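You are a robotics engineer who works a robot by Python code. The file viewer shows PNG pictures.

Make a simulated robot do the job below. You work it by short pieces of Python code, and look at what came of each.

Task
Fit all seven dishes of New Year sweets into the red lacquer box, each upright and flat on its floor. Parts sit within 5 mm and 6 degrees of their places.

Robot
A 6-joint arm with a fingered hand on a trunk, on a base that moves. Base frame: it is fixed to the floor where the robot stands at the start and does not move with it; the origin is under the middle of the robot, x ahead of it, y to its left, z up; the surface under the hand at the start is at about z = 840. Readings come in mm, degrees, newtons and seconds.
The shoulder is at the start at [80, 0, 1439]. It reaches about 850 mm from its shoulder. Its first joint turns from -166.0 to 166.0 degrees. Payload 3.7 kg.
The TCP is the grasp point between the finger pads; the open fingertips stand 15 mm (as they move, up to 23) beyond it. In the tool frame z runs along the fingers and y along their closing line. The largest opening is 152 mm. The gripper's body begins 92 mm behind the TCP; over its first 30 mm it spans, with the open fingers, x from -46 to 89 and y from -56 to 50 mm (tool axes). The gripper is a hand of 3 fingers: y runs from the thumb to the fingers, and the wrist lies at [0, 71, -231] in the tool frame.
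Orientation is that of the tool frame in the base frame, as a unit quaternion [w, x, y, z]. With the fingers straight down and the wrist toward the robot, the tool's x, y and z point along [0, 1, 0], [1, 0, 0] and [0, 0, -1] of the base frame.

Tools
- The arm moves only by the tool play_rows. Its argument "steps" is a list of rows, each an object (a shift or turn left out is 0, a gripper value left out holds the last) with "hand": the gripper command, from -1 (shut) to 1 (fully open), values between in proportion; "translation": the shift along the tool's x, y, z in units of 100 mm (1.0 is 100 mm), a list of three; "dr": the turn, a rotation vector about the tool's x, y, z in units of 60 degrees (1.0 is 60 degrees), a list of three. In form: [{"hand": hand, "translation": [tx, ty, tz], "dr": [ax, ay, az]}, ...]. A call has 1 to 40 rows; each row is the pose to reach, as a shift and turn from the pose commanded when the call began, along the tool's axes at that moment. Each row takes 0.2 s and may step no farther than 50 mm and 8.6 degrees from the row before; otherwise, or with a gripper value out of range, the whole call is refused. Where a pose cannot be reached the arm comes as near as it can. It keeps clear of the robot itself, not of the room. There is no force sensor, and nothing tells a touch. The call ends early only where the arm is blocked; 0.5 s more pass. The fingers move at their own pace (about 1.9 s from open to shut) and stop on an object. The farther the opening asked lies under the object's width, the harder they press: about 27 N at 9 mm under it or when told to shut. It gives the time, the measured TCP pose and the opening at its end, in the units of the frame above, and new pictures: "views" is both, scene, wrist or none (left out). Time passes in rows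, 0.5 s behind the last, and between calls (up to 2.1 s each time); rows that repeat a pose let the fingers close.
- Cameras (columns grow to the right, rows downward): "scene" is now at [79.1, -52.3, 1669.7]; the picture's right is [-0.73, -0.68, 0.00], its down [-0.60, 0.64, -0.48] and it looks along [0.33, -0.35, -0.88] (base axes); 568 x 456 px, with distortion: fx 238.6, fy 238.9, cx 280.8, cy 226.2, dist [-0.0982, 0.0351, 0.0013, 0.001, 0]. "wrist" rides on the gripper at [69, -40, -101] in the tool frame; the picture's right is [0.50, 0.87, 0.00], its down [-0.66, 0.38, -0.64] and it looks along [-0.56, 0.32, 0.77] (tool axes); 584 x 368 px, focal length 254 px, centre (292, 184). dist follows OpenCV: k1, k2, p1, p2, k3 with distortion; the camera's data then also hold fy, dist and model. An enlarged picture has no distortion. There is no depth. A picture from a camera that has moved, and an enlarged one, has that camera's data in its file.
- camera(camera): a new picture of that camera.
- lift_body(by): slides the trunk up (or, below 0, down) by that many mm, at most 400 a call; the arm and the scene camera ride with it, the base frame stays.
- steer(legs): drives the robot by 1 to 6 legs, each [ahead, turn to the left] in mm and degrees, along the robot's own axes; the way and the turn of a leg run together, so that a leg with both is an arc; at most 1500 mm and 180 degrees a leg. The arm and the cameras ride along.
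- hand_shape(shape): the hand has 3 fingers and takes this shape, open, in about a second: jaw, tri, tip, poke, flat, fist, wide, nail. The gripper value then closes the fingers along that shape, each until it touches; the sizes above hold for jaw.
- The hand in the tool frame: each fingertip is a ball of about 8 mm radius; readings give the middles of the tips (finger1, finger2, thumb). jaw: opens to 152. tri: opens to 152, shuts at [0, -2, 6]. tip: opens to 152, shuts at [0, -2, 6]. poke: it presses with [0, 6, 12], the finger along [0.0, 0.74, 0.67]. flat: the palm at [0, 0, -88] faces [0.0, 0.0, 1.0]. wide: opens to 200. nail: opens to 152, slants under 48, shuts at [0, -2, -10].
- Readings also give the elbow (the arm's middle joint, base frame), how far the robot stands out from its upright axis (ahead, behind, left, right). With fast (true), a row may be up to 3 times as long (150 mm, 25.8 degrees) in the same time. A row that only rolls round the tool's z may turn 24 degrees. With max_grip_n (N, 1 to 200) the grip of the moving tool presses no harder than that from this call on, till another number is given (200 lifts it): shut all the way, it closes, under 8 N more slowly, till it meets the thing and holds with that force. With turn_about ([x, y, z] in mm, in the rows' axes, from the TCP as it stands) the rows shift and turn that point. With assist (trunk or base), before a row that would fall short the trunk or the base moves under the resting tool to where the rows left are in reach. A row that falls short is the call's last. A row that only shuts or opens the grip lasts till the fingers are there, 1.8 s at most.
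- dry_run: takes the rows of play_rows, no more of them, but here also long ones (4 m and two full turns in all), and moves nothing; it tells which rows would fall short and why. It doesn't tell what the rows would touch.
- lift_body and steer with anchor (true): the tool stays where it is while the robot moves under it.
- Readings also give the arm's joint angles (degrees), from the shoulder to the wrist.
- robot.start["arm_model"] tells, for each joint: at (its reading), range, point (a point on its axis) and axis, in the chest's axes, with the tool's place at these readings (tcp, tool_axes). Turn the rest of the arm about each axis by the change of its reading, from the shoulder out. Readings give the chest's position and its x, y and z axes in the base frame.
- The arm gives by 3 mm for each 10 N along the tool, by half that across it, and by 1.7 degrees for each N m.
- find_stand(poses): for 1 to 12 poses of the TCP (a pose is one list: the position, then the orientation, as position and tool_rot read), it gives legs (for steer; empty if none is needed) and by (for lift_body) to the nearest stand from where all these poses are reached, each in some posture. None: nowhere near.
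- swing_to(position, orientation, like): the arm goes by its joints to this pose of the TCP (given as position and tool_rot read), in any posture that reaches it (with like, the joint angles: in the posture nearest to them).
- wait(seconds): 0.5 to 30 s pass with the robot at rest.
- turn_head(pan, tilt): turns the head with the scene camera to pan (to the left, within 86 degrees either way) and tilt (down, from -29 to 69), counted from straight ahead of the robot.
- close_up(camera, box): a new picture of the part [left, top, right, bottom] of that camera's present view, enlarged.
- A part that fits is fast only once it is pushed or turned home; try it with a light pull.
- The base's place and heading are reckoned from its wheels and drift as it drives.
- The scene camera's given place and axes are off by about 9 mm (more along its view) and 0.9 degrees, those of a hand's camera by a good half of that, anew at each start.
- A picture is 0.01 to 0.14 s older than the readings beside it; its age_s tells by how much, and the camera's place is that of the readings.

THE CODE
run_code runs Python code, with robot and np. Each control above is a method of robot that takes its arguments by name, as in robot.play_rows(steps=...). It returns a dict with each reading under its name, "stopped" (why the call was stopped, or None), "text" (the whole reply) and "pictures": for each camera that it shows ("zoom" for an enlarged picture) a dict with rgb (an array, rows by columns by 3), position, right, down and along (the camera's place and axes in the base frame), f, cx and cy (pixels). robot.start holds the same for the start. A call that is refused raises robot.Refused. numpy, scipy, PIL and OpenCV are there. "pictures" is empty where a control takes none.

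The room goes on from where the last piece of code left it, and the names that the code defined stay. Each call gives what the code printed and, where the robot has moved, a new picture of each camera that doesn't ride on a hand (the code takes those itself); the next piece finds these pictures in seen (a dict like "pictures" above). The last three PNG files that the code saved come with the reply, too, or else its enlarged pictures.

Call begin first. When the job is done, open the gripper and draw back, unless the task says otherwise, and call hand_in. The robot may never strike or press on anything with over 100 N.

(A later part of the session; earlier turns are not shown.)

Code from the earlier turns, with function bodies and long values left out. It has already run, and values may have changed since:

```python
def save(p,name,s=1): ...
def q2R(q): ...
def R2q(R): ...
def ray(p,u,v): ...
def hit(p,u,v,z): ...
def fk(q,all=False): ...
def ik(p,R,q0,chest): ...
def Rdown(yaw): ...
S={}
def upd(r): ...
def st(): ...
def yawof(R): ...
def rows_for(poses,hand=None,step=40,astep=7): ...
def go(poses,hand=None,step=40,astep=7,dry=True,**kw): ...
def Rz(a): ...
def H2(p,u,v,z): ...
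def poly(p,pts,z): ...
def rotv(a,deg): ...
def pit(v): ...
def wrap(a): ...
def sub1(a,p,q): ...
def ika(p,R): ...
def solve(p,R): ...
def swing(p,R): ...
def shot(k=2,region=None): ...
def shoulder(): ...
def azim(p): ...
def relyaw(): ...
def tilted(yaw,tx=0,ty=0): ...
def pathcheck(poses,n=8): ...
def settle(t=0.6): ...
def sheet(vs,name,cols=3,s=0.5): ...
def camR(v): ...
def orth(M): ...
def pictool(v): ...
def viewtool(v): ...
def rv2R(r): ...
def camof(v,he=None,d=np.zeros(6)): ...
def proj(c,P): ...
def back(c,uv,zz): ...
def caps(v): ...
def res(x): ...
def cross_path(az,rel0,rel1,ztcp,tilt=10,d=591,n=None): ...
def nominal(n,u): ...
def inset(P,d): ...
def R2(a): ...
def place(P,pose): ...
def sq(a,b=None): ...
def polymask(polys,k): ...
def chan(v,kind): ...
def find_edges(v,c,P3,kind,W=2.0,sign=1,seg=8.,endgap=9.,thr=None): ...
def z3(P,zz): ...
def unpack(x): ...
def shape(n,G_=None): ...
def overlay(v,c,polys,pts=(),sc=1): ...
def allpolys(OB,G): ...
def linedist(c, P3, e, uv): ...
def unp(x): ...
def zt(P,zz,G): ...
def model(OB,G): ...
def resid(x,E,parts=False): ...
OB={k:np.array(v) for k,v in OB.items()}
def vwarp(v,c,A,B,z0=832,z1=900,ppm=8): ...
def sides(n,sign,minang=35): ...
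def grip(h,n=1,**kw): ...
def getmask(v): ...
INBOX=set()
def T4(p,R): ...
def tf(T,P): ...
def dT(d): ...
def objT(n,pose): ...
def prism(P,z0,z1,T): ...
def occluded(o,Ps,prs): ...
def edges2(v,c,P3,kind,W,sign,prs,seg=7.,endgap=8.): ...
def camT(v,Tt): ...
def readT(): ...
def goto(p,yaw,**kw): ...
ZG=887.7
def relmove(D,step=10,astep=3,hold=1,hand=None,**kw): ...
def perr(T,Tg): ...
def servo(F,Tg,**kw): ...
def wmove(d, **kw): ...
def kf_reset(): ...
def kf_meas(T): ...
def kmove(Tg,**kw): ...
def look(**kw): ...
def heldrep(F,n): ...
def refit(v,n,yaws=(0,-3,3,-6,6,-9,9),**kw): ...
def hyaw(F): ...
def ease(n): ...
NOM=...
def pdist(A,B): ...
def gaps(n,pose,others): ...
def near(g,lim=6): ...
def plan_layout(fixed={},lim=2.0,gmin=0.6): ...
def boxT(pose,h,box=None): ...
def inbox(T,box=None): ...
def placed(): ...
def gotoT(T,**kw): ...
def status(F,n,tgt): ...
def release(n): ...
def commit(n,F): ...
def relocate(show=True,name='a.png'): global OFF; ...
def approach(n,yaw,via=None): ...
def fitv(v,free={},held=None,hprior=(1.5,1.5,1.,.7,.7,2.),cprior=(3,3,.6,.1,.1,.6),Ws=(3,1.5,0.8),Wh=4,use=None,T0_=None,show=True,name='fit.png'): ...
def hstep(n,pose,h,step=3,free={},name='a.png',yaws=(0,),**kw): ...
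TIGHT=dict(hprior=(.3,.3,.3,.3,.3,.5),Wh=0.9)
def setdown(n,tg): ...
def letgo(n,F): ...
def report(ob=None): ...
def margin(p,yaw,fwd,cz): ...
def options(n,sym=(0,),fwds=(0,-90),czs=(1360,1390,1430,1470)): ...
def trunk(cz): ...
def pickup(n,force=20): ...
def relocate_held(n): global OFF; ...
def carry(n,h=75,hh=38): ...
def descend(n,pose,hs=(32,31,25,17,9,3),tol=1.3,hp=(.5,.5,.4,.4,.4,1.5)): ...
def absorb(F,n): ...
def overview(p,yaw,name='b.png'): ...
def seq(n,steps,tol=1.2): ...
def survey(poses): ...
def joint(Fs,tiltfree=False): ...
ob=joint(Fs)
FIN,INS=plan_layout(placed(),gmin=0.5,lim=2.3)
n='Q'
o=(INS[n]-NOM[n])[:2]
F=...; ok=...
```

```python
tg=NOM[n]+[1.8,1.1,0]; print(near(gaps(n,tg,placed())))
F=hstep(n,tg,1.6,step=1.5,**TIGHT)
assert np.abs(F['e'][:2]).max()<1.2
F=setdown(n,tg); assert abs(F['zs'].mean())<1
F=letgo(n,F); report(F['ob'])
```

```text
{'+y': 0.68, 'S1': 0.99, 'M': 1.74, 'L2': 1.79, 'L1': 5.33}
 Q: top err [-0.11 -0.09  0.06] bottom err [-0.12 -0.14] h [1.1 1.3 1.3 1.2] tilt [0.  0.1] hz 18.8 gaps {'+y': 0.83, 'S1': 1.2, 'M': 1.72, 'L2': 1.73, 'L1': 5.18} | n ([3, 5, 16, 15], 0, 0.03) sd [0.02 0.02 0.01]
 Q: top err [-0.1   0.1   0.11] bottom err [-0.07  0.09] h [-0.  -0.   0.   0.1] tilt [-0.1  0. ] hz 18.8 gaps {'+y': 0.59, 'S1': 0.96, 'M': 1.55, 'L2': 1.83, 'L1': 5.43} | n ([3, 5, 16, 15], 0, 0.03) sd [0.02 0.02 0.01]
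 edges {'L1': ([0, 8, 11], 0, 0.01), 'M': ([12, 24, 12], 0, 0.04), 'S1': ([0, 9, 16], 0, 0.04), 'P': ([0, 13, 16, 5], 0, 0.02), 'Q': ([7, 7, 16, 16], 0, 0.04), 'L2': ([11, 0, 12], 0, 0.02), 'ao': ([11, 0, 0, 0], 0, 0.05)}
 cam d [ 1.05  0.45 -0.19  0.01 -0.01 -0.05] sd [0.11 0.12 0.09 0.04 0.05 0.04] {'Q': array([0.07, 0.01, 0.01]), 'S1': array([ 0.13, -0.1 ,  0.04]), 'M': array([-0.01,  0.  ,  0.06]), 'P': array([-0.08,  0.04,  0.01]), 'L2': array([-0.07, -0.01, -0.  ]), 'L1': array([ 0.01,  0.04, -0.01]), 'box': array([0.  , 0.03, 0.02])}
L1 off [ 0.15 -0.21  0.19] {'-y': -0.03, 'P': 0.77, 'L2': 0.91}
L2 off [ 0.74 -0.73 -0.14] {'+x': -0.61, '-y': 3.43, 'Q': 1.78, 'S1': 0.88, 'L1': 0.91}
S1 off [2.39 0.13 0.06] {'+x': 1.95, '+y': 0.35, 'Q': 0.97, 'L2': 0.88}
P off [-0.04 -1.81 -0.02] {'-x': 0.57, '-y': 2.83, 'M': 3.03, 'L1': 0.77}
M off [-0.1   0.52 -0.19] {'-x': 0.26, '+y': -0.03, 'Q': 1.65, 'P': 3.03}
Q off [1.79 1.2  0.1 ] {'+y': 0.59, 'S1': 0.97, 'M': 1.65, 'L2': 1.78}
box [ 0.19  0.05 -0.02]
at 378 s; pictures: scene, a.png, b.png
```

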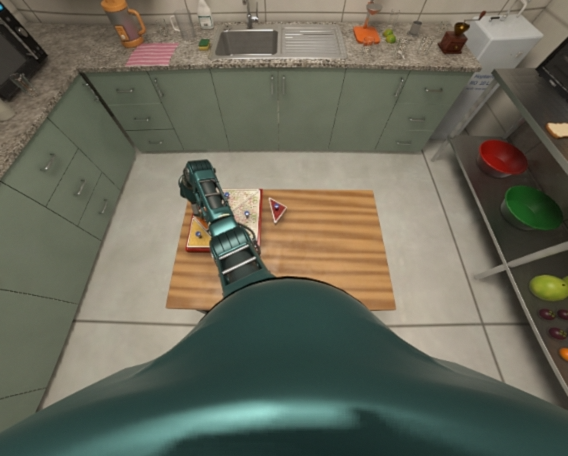

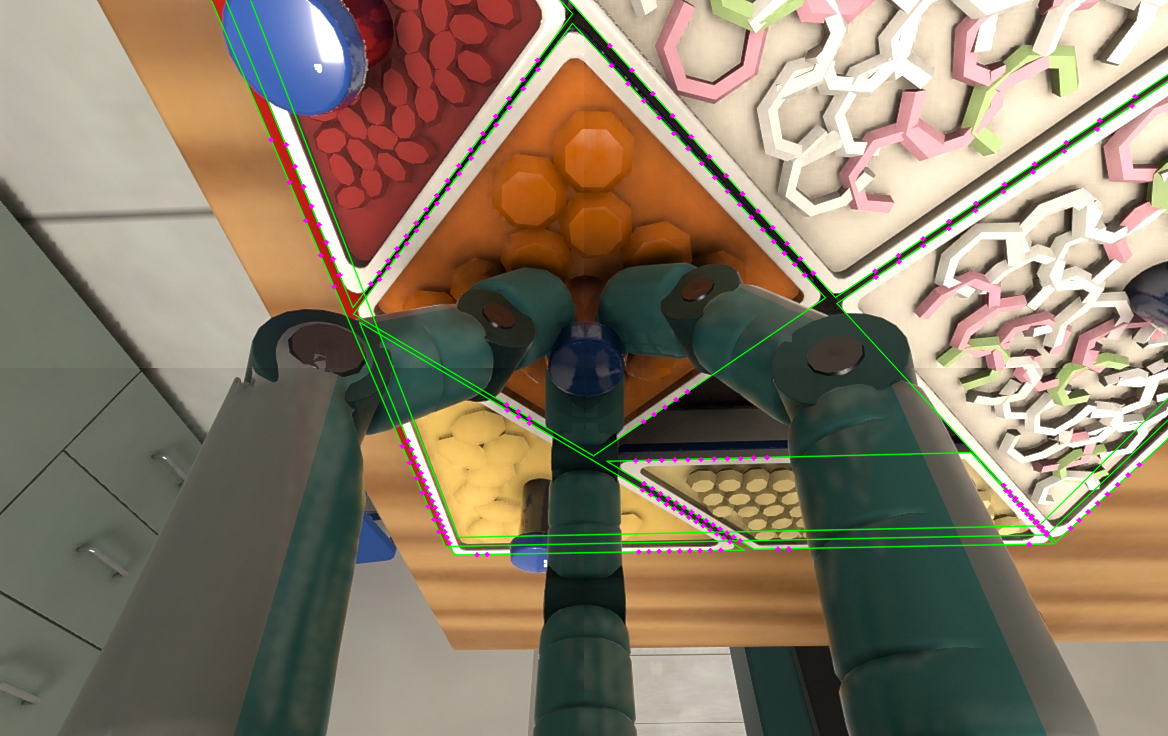

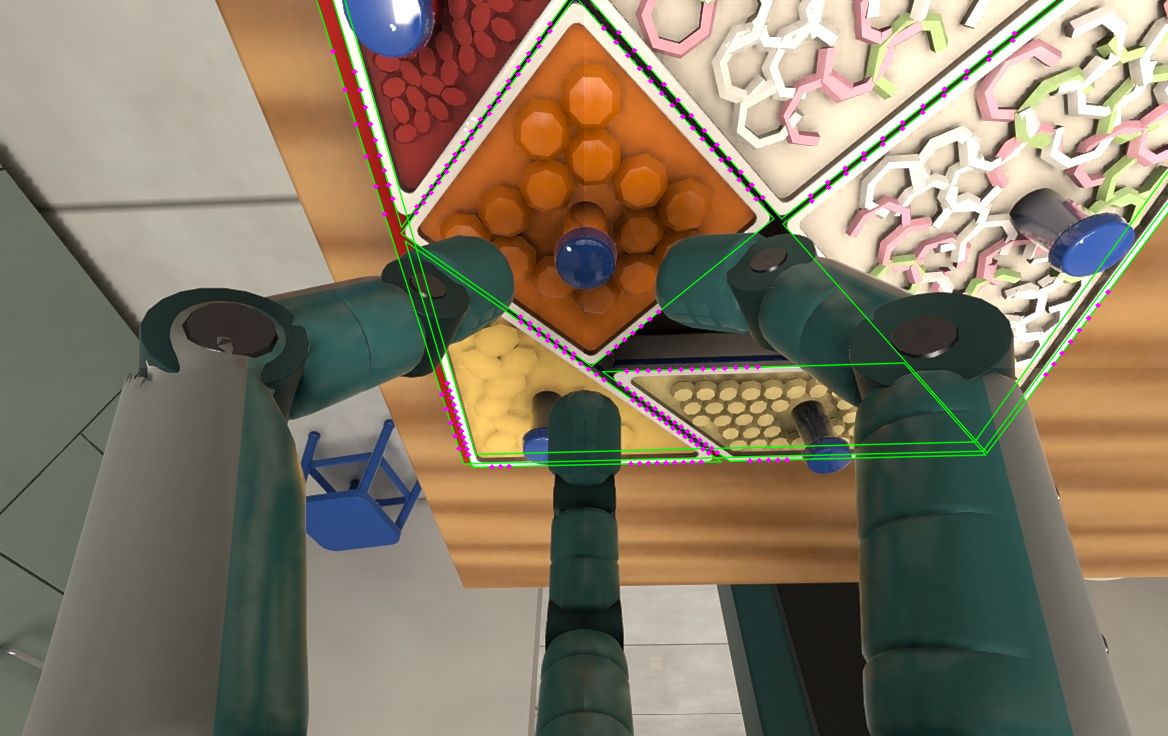

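```python
absorb(F,n)
c=camT(F['v'],np.eye(4)); er=np.array([np.cos(np.pi/6),np.sin(np.pi/6),0]); en=np.array([er[1],-er[0],0])
for lab,uv in (('closed distal',(693,288)),('closed mid',(835,355)),('open distal',(768,259)),('open mid',(925,335))):
    d=c['R']@np.r_[(np.array(uv)-[c['cx'],c['cy']])/c['f'],1]; P=c['o']+d*(10-en@c['o'])/(en@d); print(lab,'r %.1f z %.1f'%(P@er,P[2]))
FIN,INS=plan_layout(placed(),gmin=0.5)
goto([622,-150,975],-132,step=15); trunk(1452)
n='S2'
Tp=boxT(INS[n],0)
print([round(solve([*OB[n][:2],zz],Rdown(-149))[1],1) for zz in(ZG,968)],[round(solve([*Tp[:2,3],zz],Rdown(-72))[1],1) for zz in(892,970)])
F=approach(n,-149); st()
```

```text
closed distal r 30.5 z -10.2
closed mid r 46.5 z -41.7
open distal r 45.2 z -11.9
open mid r 57.2 z -44.1
S2 final [-0. -0.  0.] insert [0.78 1.28 0.  ] clear 1.96 {'Q': 3.42, 'P': 1.18, 'L1': 1.6}
[np.float64(45.9), np.float64(36.0)] [np.float64(30.1), np.float64(13.7)]
{'L1': ([18, 26, 11], 0, 0.17), 'S2': ([16, 13, 8], 0, 0.09), 'P': ([12, 9, 0, 18], 0, 0.16), 'Q': ([0, 0, 6, 0], 0, 0.15), 'L2': ([11, 0, 4], 7, 0.52), 'ai': ([0, 0, 5, 0], 0, 0.44), 'ao': ([0, 0, 13, 2], 0, 0.5)} [ 0.5   0.19 -0.39 -0.04 -0.1  -0.07]
905 [-1.28 -0.18 -0.96 -0.02 -0.07 -0.11]
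893 [ 0.58 -0.57 -0.48  0.01  0.01 -0.14]
887.7 [ 0.49  0.6   0.93 -0.5   0.04  0.37]
{'L1': ([11, 28, 12], 0, 0.2), 'S2': ([15, 4, 5], 0, 0.12), 'P': ([6, 4, 0, 8], 0, 0.25), 'Q': ([0, 0, 4, 0], 0, 0.07), 'L2': ([13, 0, 3], 0, 0.24), 'ai': ([0, 0, 4, 0], 1, 0.79), 'ao': ([0, 0, 12, 0], 3, 0.71)}
t 386.7 p [ 616.3 -419.1  887.9] yaw -148.7 z [-0.   -0.01 -1.  ] w 43.0 q [  3.3  31.5   0.   53.3  30.8 -57.6 126.3] chest [  21.4 -345.5 1450.5] base [25.5, -344.4, -8.8] stopped None
at 387 s; pictures: scene, fit.png
```

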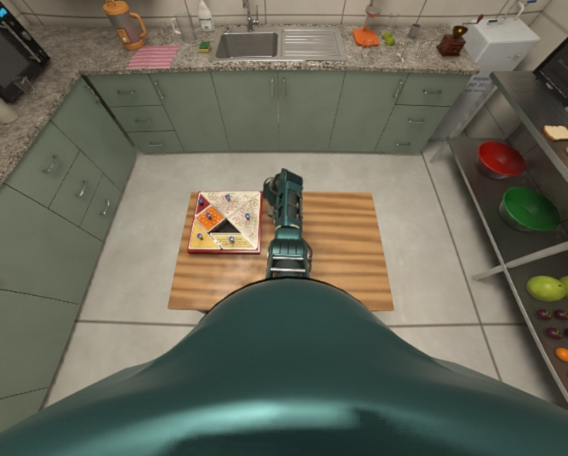

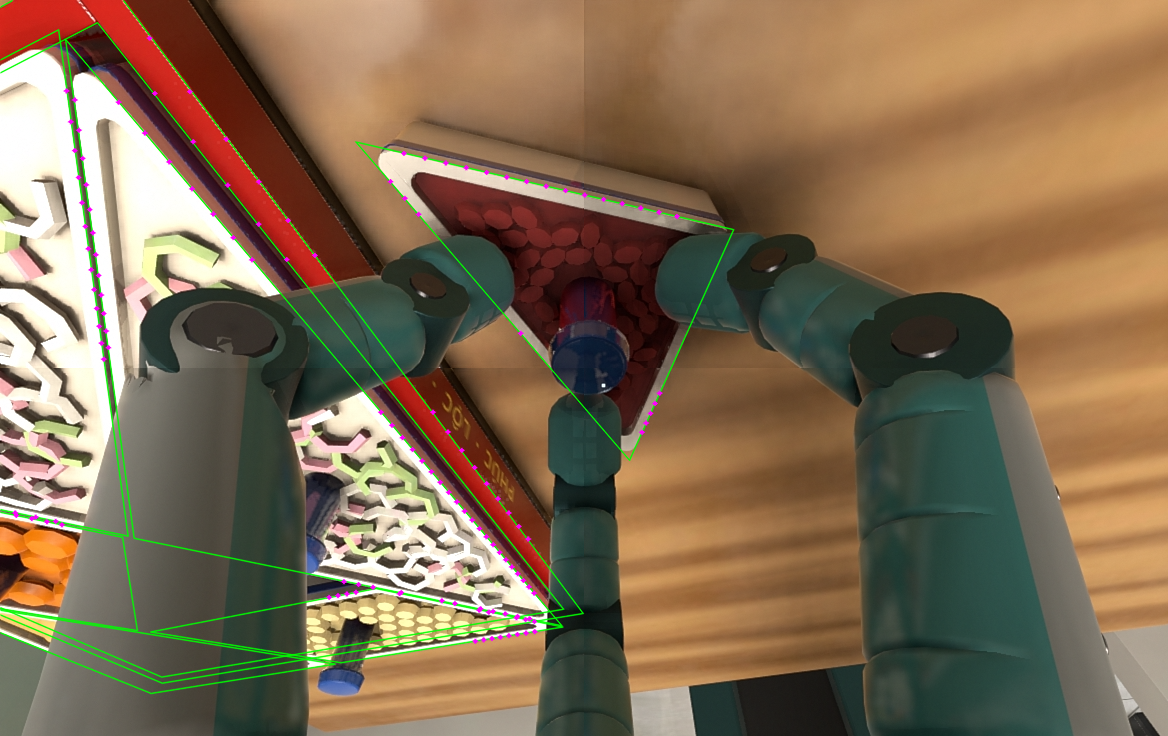

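```python
F=pickup(n)
assert S['w']>8 and sum(F['info'][n][0])>12
F=carry(n)
```

```text
11.3 [[11.7, 6.5, 5.0], [-10.4, 6.8, 5.1], [0.8, -11.5, 5.1]]
 dish S2 pos [ 616.03 -417.98  867.26] yaw -86.62 tilt(deg) x,y [ 0.12 -0.17] in tool [ 0.22  0.68 20.26] [0.35 0.38] w 11.3
 dish S2 pos [ 615.56 -418.38  880.63] yaw -86.69 tilt(deg) x,y [-0.72  0.17] in tool [ 0.43  0.64 20.05] [-0.23  0.83] w 11.2
([16, 6, 6], 0, 0.04) [0.22 0.15 0.29 0.47 0.75 0.26]
{'L1': ([0, 25, 26], 0, 0.04), 'M': ([20, 12, 0], 0, 0.07), 'P': ([0, 0, 6, 6], 0, 0.26), 'Q': ([2, 16, 7, 0], 0, 0.08), 'L2': ([26, 0, 5], 0, 0.07), 'S2': ([14, 3, 2], 1, 0.04)} [ 0.84  0.39 -0.72  0.03 -0.01 -0.07 -0.1  -0.04 -0.08  0.11 -0.07  0.05]
 S2: top err [ 1.06 -0.07  0.01] bottom err [ 1.12 -0.06] h [38.1 38.  37.9] tilt [-0.1 -0. ] hz 20.1 gaps {'Q': 1.22, 'M': 5.73, 'P': 3.07, 'L2': 2.74, 'L1': 1.13} | n ([14, 3, 2], 1, 0.04) sd [0.03 0.03 0.01]
t 400.6 p [ 569.6 -206.7  934.9] yaw -71.6 z [ 0.   -0.02 -1.  ] w 11.6 q [-18.7  38.1   0.   51.3  38.7 -94.9  83.5] chest [  21.2 -345.  1450. ] base [25.5, -344.4, -8.8] stopped None
at 401 s; pictures: scene, b.png, a.png
```

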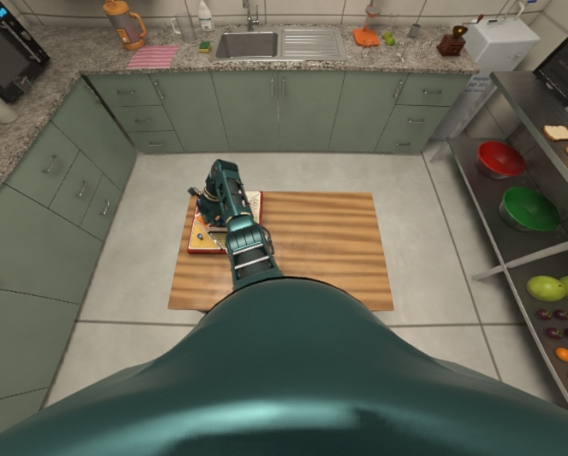

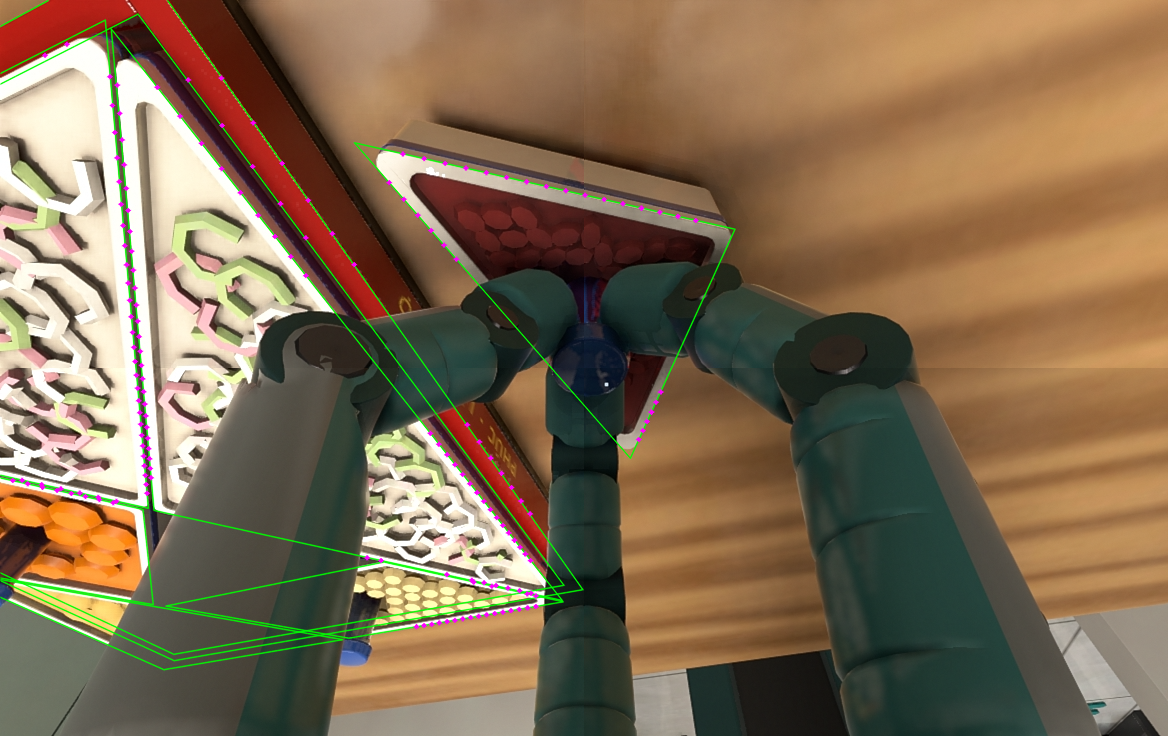

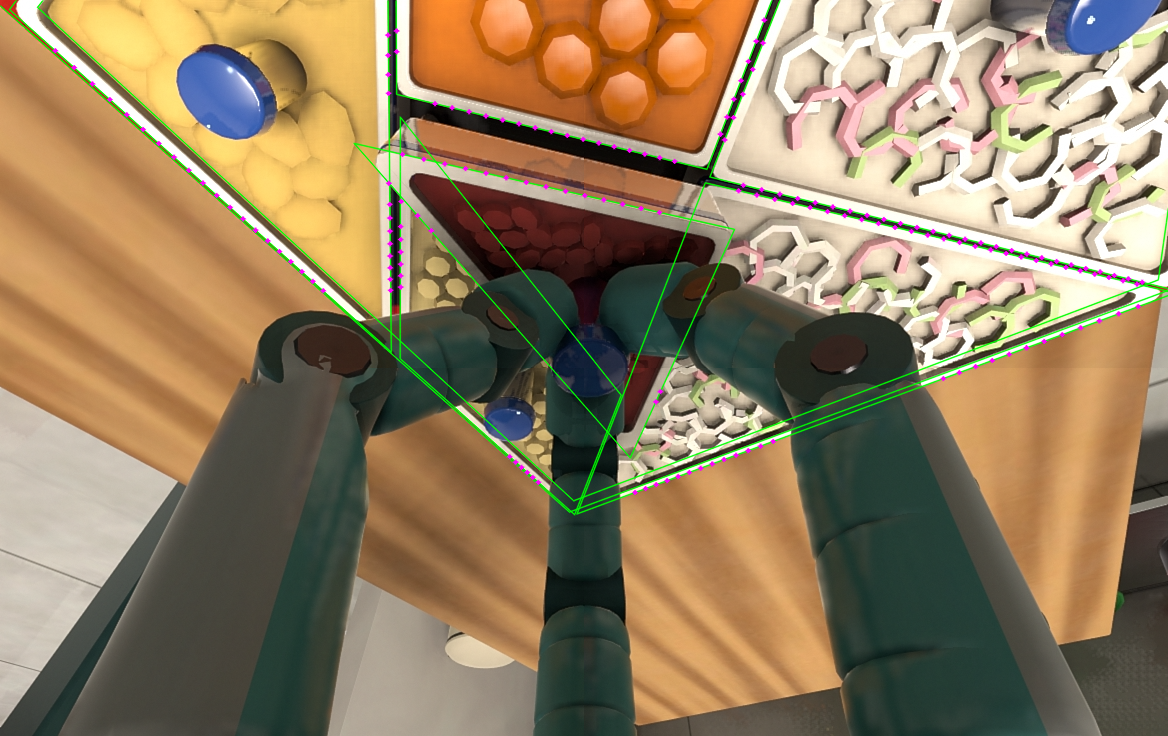

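```python
o=(INS[n]-NOM[n])[:2]-[0.2,0.3]
HP=dict(hprior=(.25,.25,.2,.25,.25,.7),Wh=0.9)
F,ok=seq(n,[(o,32),(o,30.5)],tol=0.9)
if ok and np.abs(F['e'][:2]).max()<0.9:
    F,ok=seq(n,[(o,25),(o,17),(o,9),(o,2.5)],tol=1.5)
print(F['info'])
```

```text
S2: top err [-0.94  0.37  0.13] bottom err [-0.89  0.37] h [31.5 31.4 31.4] tilt [-0.1  0. ] hz 20.1 gaps {'Q': 2.77, 'M': 4.03, 'P': 0.74, 'L2': 4.93, 'L1': 2.83} | n ([15, 4, 2], 1, 0.05) sd [0.03 0.03 0.01]
 S2: top err [0.41 0.5  0.14] bottom err [0.23 0.48] h [29.8 30.2 30.3] tilt [ 0.4 -0. ] hz 20.1 gaps {'Q': 1.89, 'M': 4.73, 'P': 1.86, 'L2': 3.88, 'L1': 2.13} | n ([15, 4, 2], 0, 0.05) sd [0.03 0.03 0.01]
 S2: top err [ 0.61 -0.76  0.18] bottom err [ 0.67 -0.74] h [25.7 25.6 25.5] tilt [-0.1 -0. ] hz 20.1 gaps {'Q': 2.43, 'M': 5.89, 'P': 2.26, 'L2': 3.21, 'L1': 0.97} | n ([15, 4, 3], 0, 0.05) sd [0.03 0.03 0.01]
 S2: top err [ 0.53 -0.58  0.2 ] bottom err [ 0.61 -0.5 ] h [16.6 16.6 16.2] tilt [-0.2 -0.1] hz 20.1 gaps {'Q': 2.29, 'M': 5.66, 'P': 2.17, 'L2': 3.31, 'L1': 1.19} | n ([15, 3, 2], 0, 0.04) sd [0.02 0.02 0.01]
 S2: top err [-0.52 -0.71 -0.28] bottom err [-0.46 -0.64] h [9.2 9.2 8.9] tilt [-0.1 -0.1] hz 20.1 gaps {'Q': 2.82, 'M': 5.24, 'P': 1.04, 'L2': 4.32, 'L1': 1.63} | n ([13, 3, 0], 2, 0.1) sd [0.02 0.02 0.01]
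 S2: top err [-0.26 -0.02  0.01] bottom err [-0.39  0.07] h [2.6 3.1 2.7] tilt [ 0.2 -0.2] hz 20.2 gaps {'Q': 2.54, 'M': 4.64, 'P': 1.36, 'L2': 4.38, 'L1': 2.22} | n ([16, 3, 7], 0, 0.09) sd [0.02 0.02 0.01]
{'L1': ([6, 20, 19], 0, 0.11), 'M': ([12, 14, 0], 0, 0.25), 'P': ([0, 0, 6, 8], 0, 0.2), 'Q': ([3, 16, 7, 0], 0, 0.11), 'L2': ([19, 0, 6], 0, 0.12), 'S2': ([16, 3, 7], 0, 0.09)}
at 408 s; pictures: scene, a.png
```

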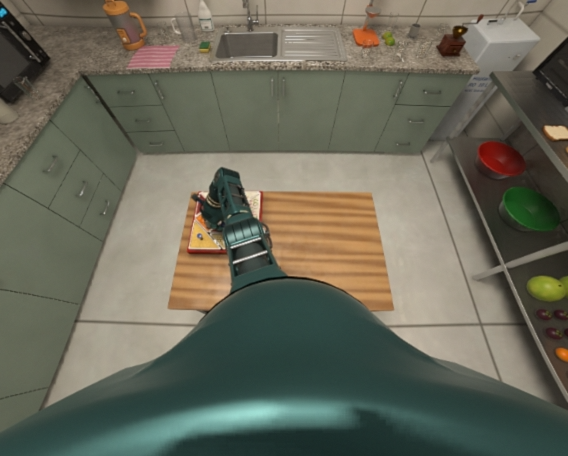

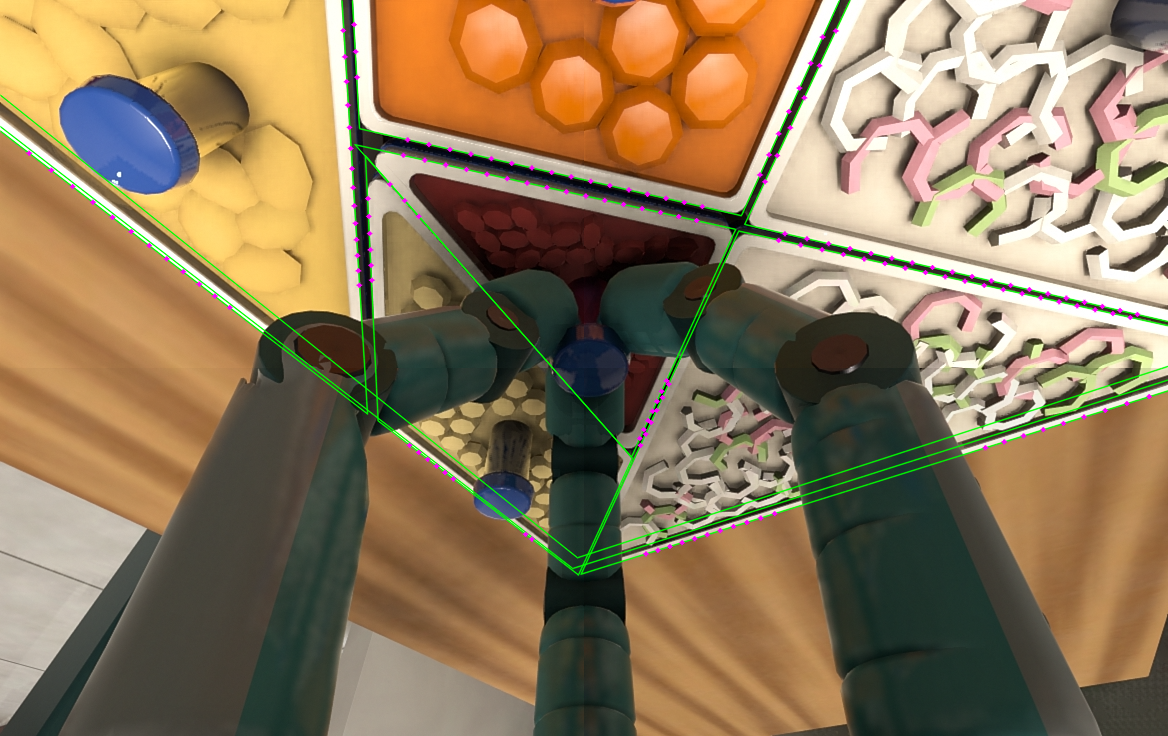

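```python
tg=NOM[n]+[0.3,0.4,0]
F=hstep(n,tg,-1.2,step=1.0,**TIGHT); assert abs(F['zs'].mean())<1.3
commit(n,F)
robot.play_rows(steps=[{'hand':h} for h in (-0.85,-0.8,-0.75,-0.7,-0.62,-0.55,-0.55)]); settle(); print(S['w'],S['tips'].tolist())
wmove([0,0,55],step=6); grip(-0.45,2); settle()
F=fitv(shot(2),free={m:(.6,.6,.4) if m==n else (.2,.2,.1) for m in list(INBOX)+['box']},name='b.png',Ws=(2.5,1.2,0.8)); report(F['ob'])
```

```text
S2: top err [ 0.66  1.08 -0.07] bottom err [0.55 1.11] h [-0.4 -0.1 -0.2] tilt [ 0.2 -0.1] hz 19.7 gaps {'Q': 1.68, 'M': 4.83, 'P': 1.98, 'L2': 3.81, 'L1': 2.03} | n ([16, 4, 7], 0, 0.06) sd [0.02 0.02 0.01]
34.2 [[22.5, 13.1, 6.0], [-21.5, 13.3, 6.1], [0.3, -25.2, 6.0]]
 edges {'L1': ([10, 20, 27], 0, 0.02), 'M': ([20, 15, 0], 0, 0.03), 'S2': ([16, 20, 10], 0, 0.03), 'P': ([1, 24, 8, 10], 0, 0.05), 'Q': ([2, 16, 6, 0], 0, 0.02), 'L2': ([27, 0, 5], 0, 0.03)}
 cam d [ 1.39 -0.31 -0.37  0.07 -0.02 -0.05] sd [0.11 0.1  0.08 0.03 0.04 0.04] {'Q': array([0.07, 0.02, 0.02]), 'S1': array([ 0., -0., -0.]), 'S2': array([ 0.09,  0.28, -0.03]), 'M': array([ 0.1 ,  0.16, -0.  ]), 'P': array([-0.17, -0.21,  0.01]), 'L2': array([-0.01,  0.02,  0.01]), 'L1': array([-0.01, -0.02,  0.  ]), 'box': array([0., 0., 0.])}
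L1 off [ 0.16 -0.24  0.21] {'-y': -0.1, 'S2': 2.11, 'P': 0.69, 'L2': 0.98}
L2 off [ 0.76 -0.68 -0.12] {'+x': -0.58, '-y': 3.5, 'Q': 1.75, 'S1': 0.96, 'S2': 3.72, 'L1': 0.98}
S1 off [2.29 0.2  0.05] {'+x': 2.05, '+y': 0.29, 'Q': 0.86, 'L2': 0.96}
P off [-0.12 -2.07 -0.01] {'-x': 0.5, '-y': 2.57, 'S2': 2.23, 'M': 3.22, 'L1': 0.69}
M off [-0.04  0.7  -0.21] {'-x': 0.3, '+y': -0.21, 'Q': 1.68, 'P': 3.22}
Q off [1.84 1.24 0.12] {'+y': 0.54, 'S1': 0.86, 'S2': 1.41, 'M': 1.68, 'L2': 1.75}
S2 off [ 1.    1.78 -0.11] {'Q': 1.41, 'P': 2.23, 'L2': 3.72, 'L1': 2.11}
box [ 0.19  0.04 -0.03]
at 416 s; pictures: scene, a.png, b.png
```

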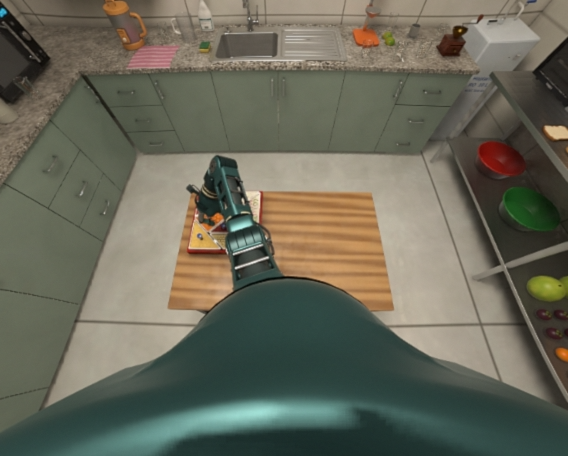

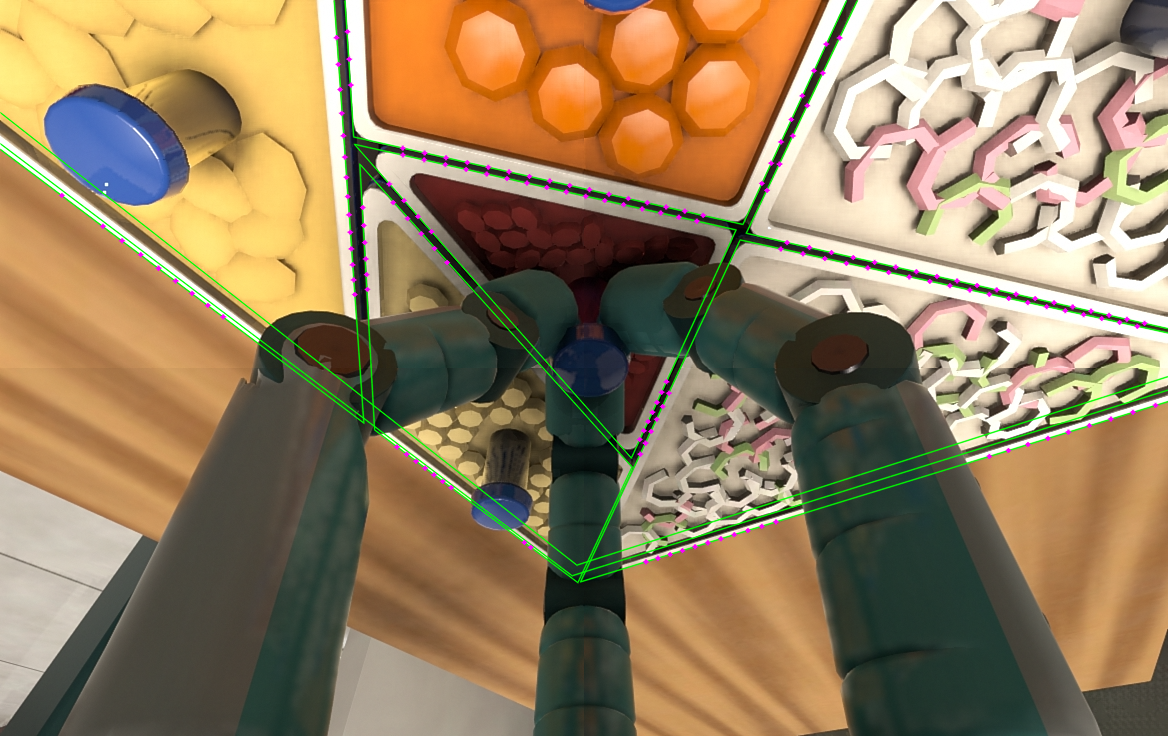

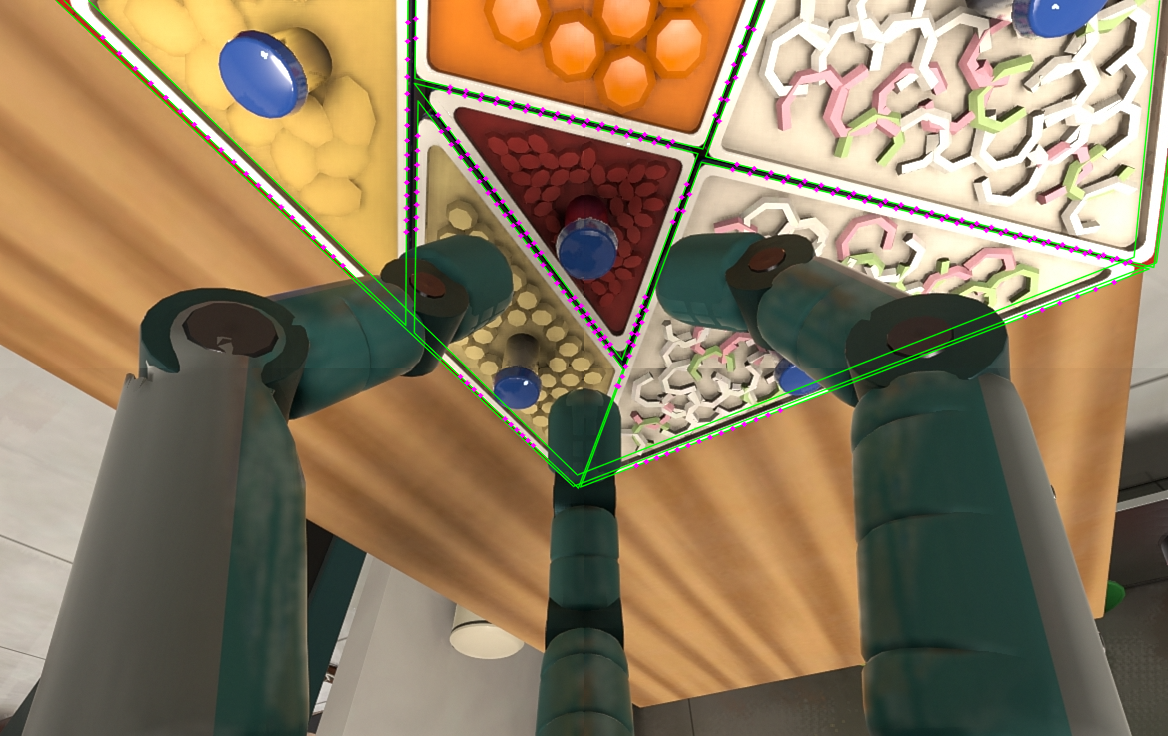

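```python
absorb(F,n)
goto([575,-207,975],-85,step=15); goto([590,-200,1010],-115,step=20); grip(1,3); print(S['w'])
Fs=survey([((620,-170,1010),-112,0,0),((670,-210,1020),-140,0,0),((640,-260,1010),-108,0,0),((610,-250,1030),-150,10,12),((590,-220,1050),-125,14,20)])
ob=joint(Fs,tiltfree=True); sheet([f['im'] for f in Fs[1:]],'sheet.png',2,0.75)
```

```text
151.0
L1 dz,tilt [ 0.13 -0.2  -0.23] sd [0.55 0.5  0.15 0.09 0.08 0.04]
L2 dz,tilt [ 0.09 -0.29  0.08] sd [0.5  0.54 0.15 0.09 0.07 0.08]
S1 dz,tilt [ 0.11 -0.03  0.18] sd [0.55 0.54 0.15 0.14 0.14 0.14]
P dz,tilt [ 0.14 -0.    0.13] sd [0.51 0.57 0.15 0.1  0.08 0.07]
M dz,tilt [-0.    0.09 -0.11] sd [0.56 0.54 0.15 0.1  0.07 0.07]
Q dz,tilt [0.05 0.05 0.08] sd [0.52 0.5  0.15 0.08 0.07 0.08]
S2 dz,tilt [0.21 0.01 0.28] sd [0.5  0.51 0.15 0.1  0.1  0.12]
L1 off [ 0.1  -0.17  0.29] {'-y': -0.22, 'S2': 1.9, 'P': 0.74, 'L2': 0.95}
L2 off [ 0.67 -0.55 -0.07] {'+x': -0.37, '-y': 3.67, 'Q': 1.68, 'S1': 0.8, 'S2': 3.54, 'L1': 0.95}
S1 off [2.25 0.24 0.11] {'+x': 2.11, '+y': 0.19, 'Q': 0.92, 'L2': 0.8}
P off [ 0.02 -1.8   0.02] {'-x': 0.65, '-y': 2.83, 'S2': 2.17, 'M': 2.96, 'L1': 0.74}
M off [-0.07  0.48 -0.26] {'-x': 0.19, '+y': -0.04, 'Q': 1.51, 'P': 2.96}
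Q off [1.82 1.2  0.08] {'+y': 0.59, 'S1': 0.92, 'S2': 1.25, 'M': 1.51, 'L2': 1.68}
S2 off [ 1.11  1.85 -0.12] {'Q': 1.25, 'P': 2.17, 'L2': 3.54, 'L1': 1.9}
box [ 0.18  0.01 -0.03]
at 434 s; pictures: scene, sheet.png
```

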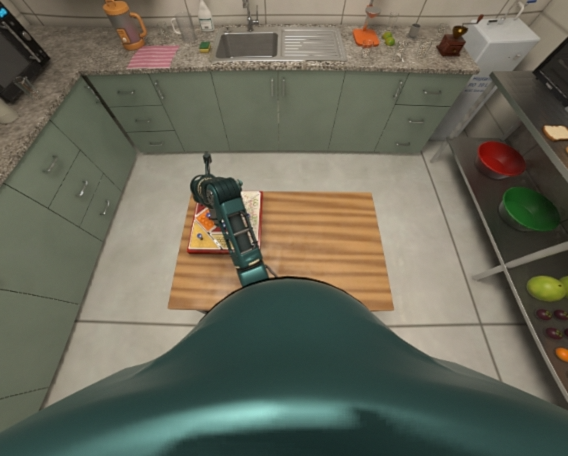

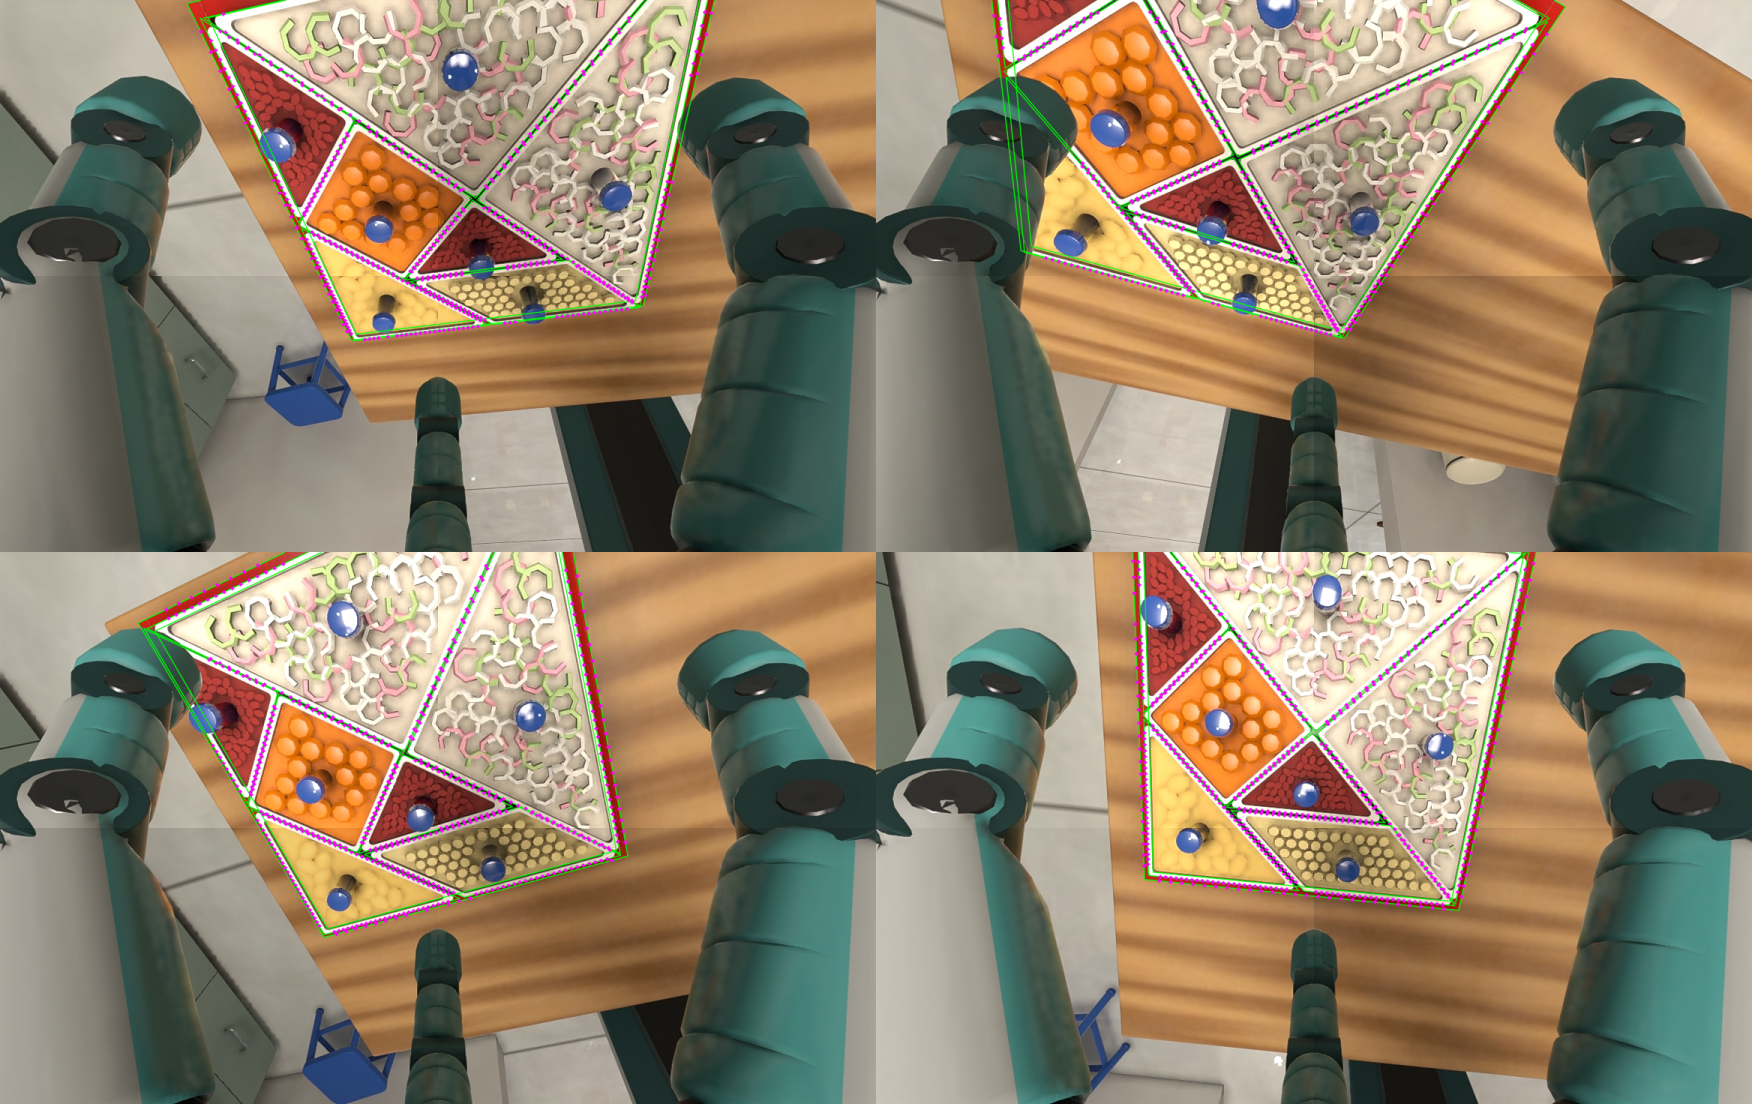

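```python
goto([520,-560,1060],-165,step=25); settle(2); st()
r=robot.close_up(camera='scene',box=[170,175,290,271]); save(r['pictures']['zoom'],'z.png',2)
```

```text
t 439.9 p [ 519.8 -560.9 1057.4] yaw -165.0 z [ 0.  0. -1.] w 151.0 q [ 23.7  26.3   0.  100.3  28.5 -96.  143.7] chest [  20.1 -346.4 1450.5] base [25.5, -344.4, -8.8] stopped None
at 440 s; pictures: scene, z.png
```

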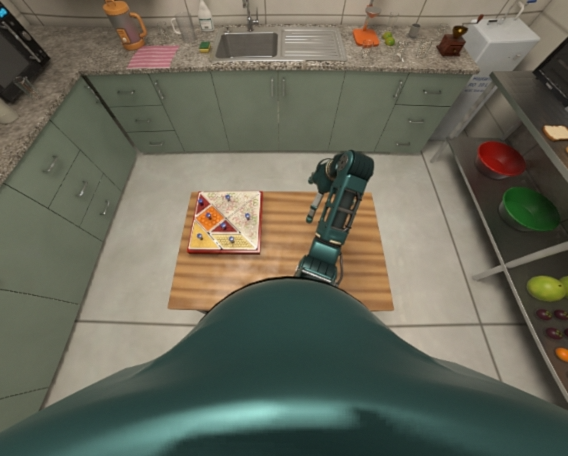

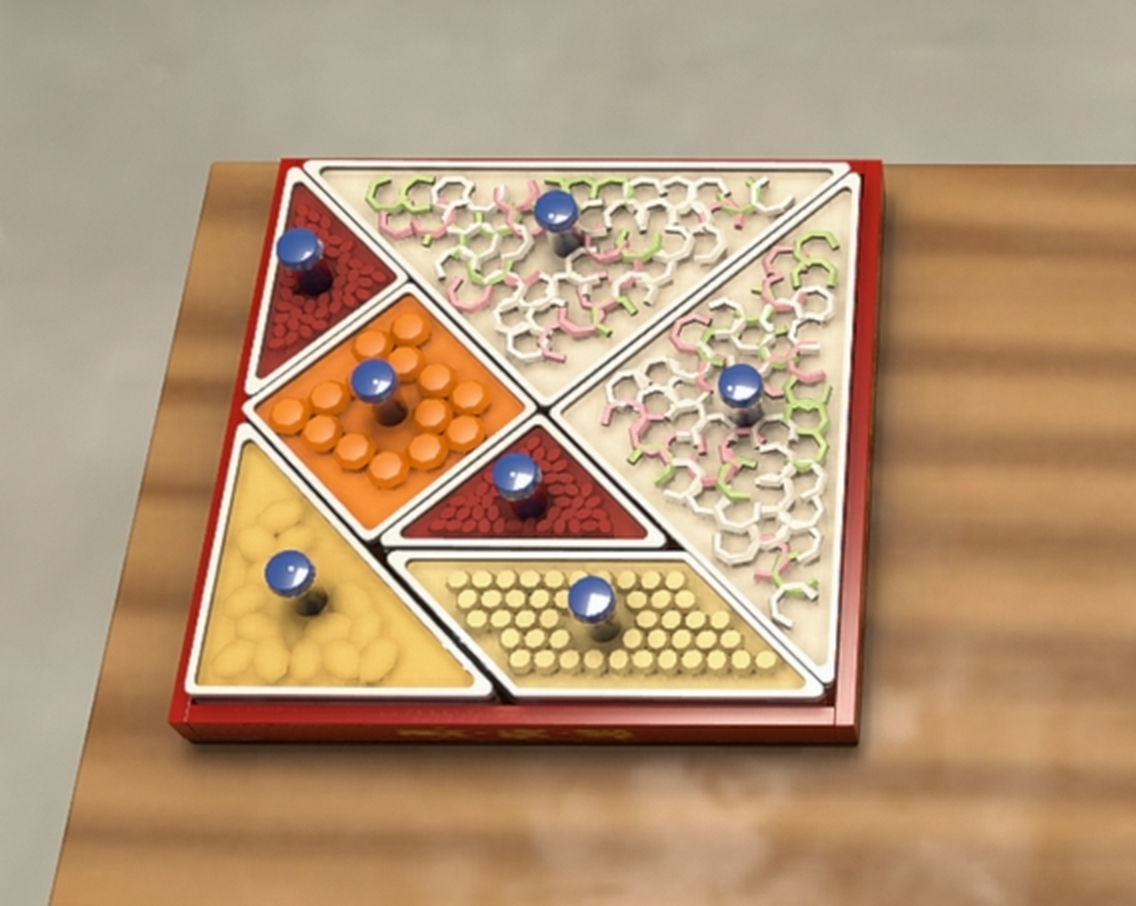

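Request:
hand_in()

```text
Handed in.
```

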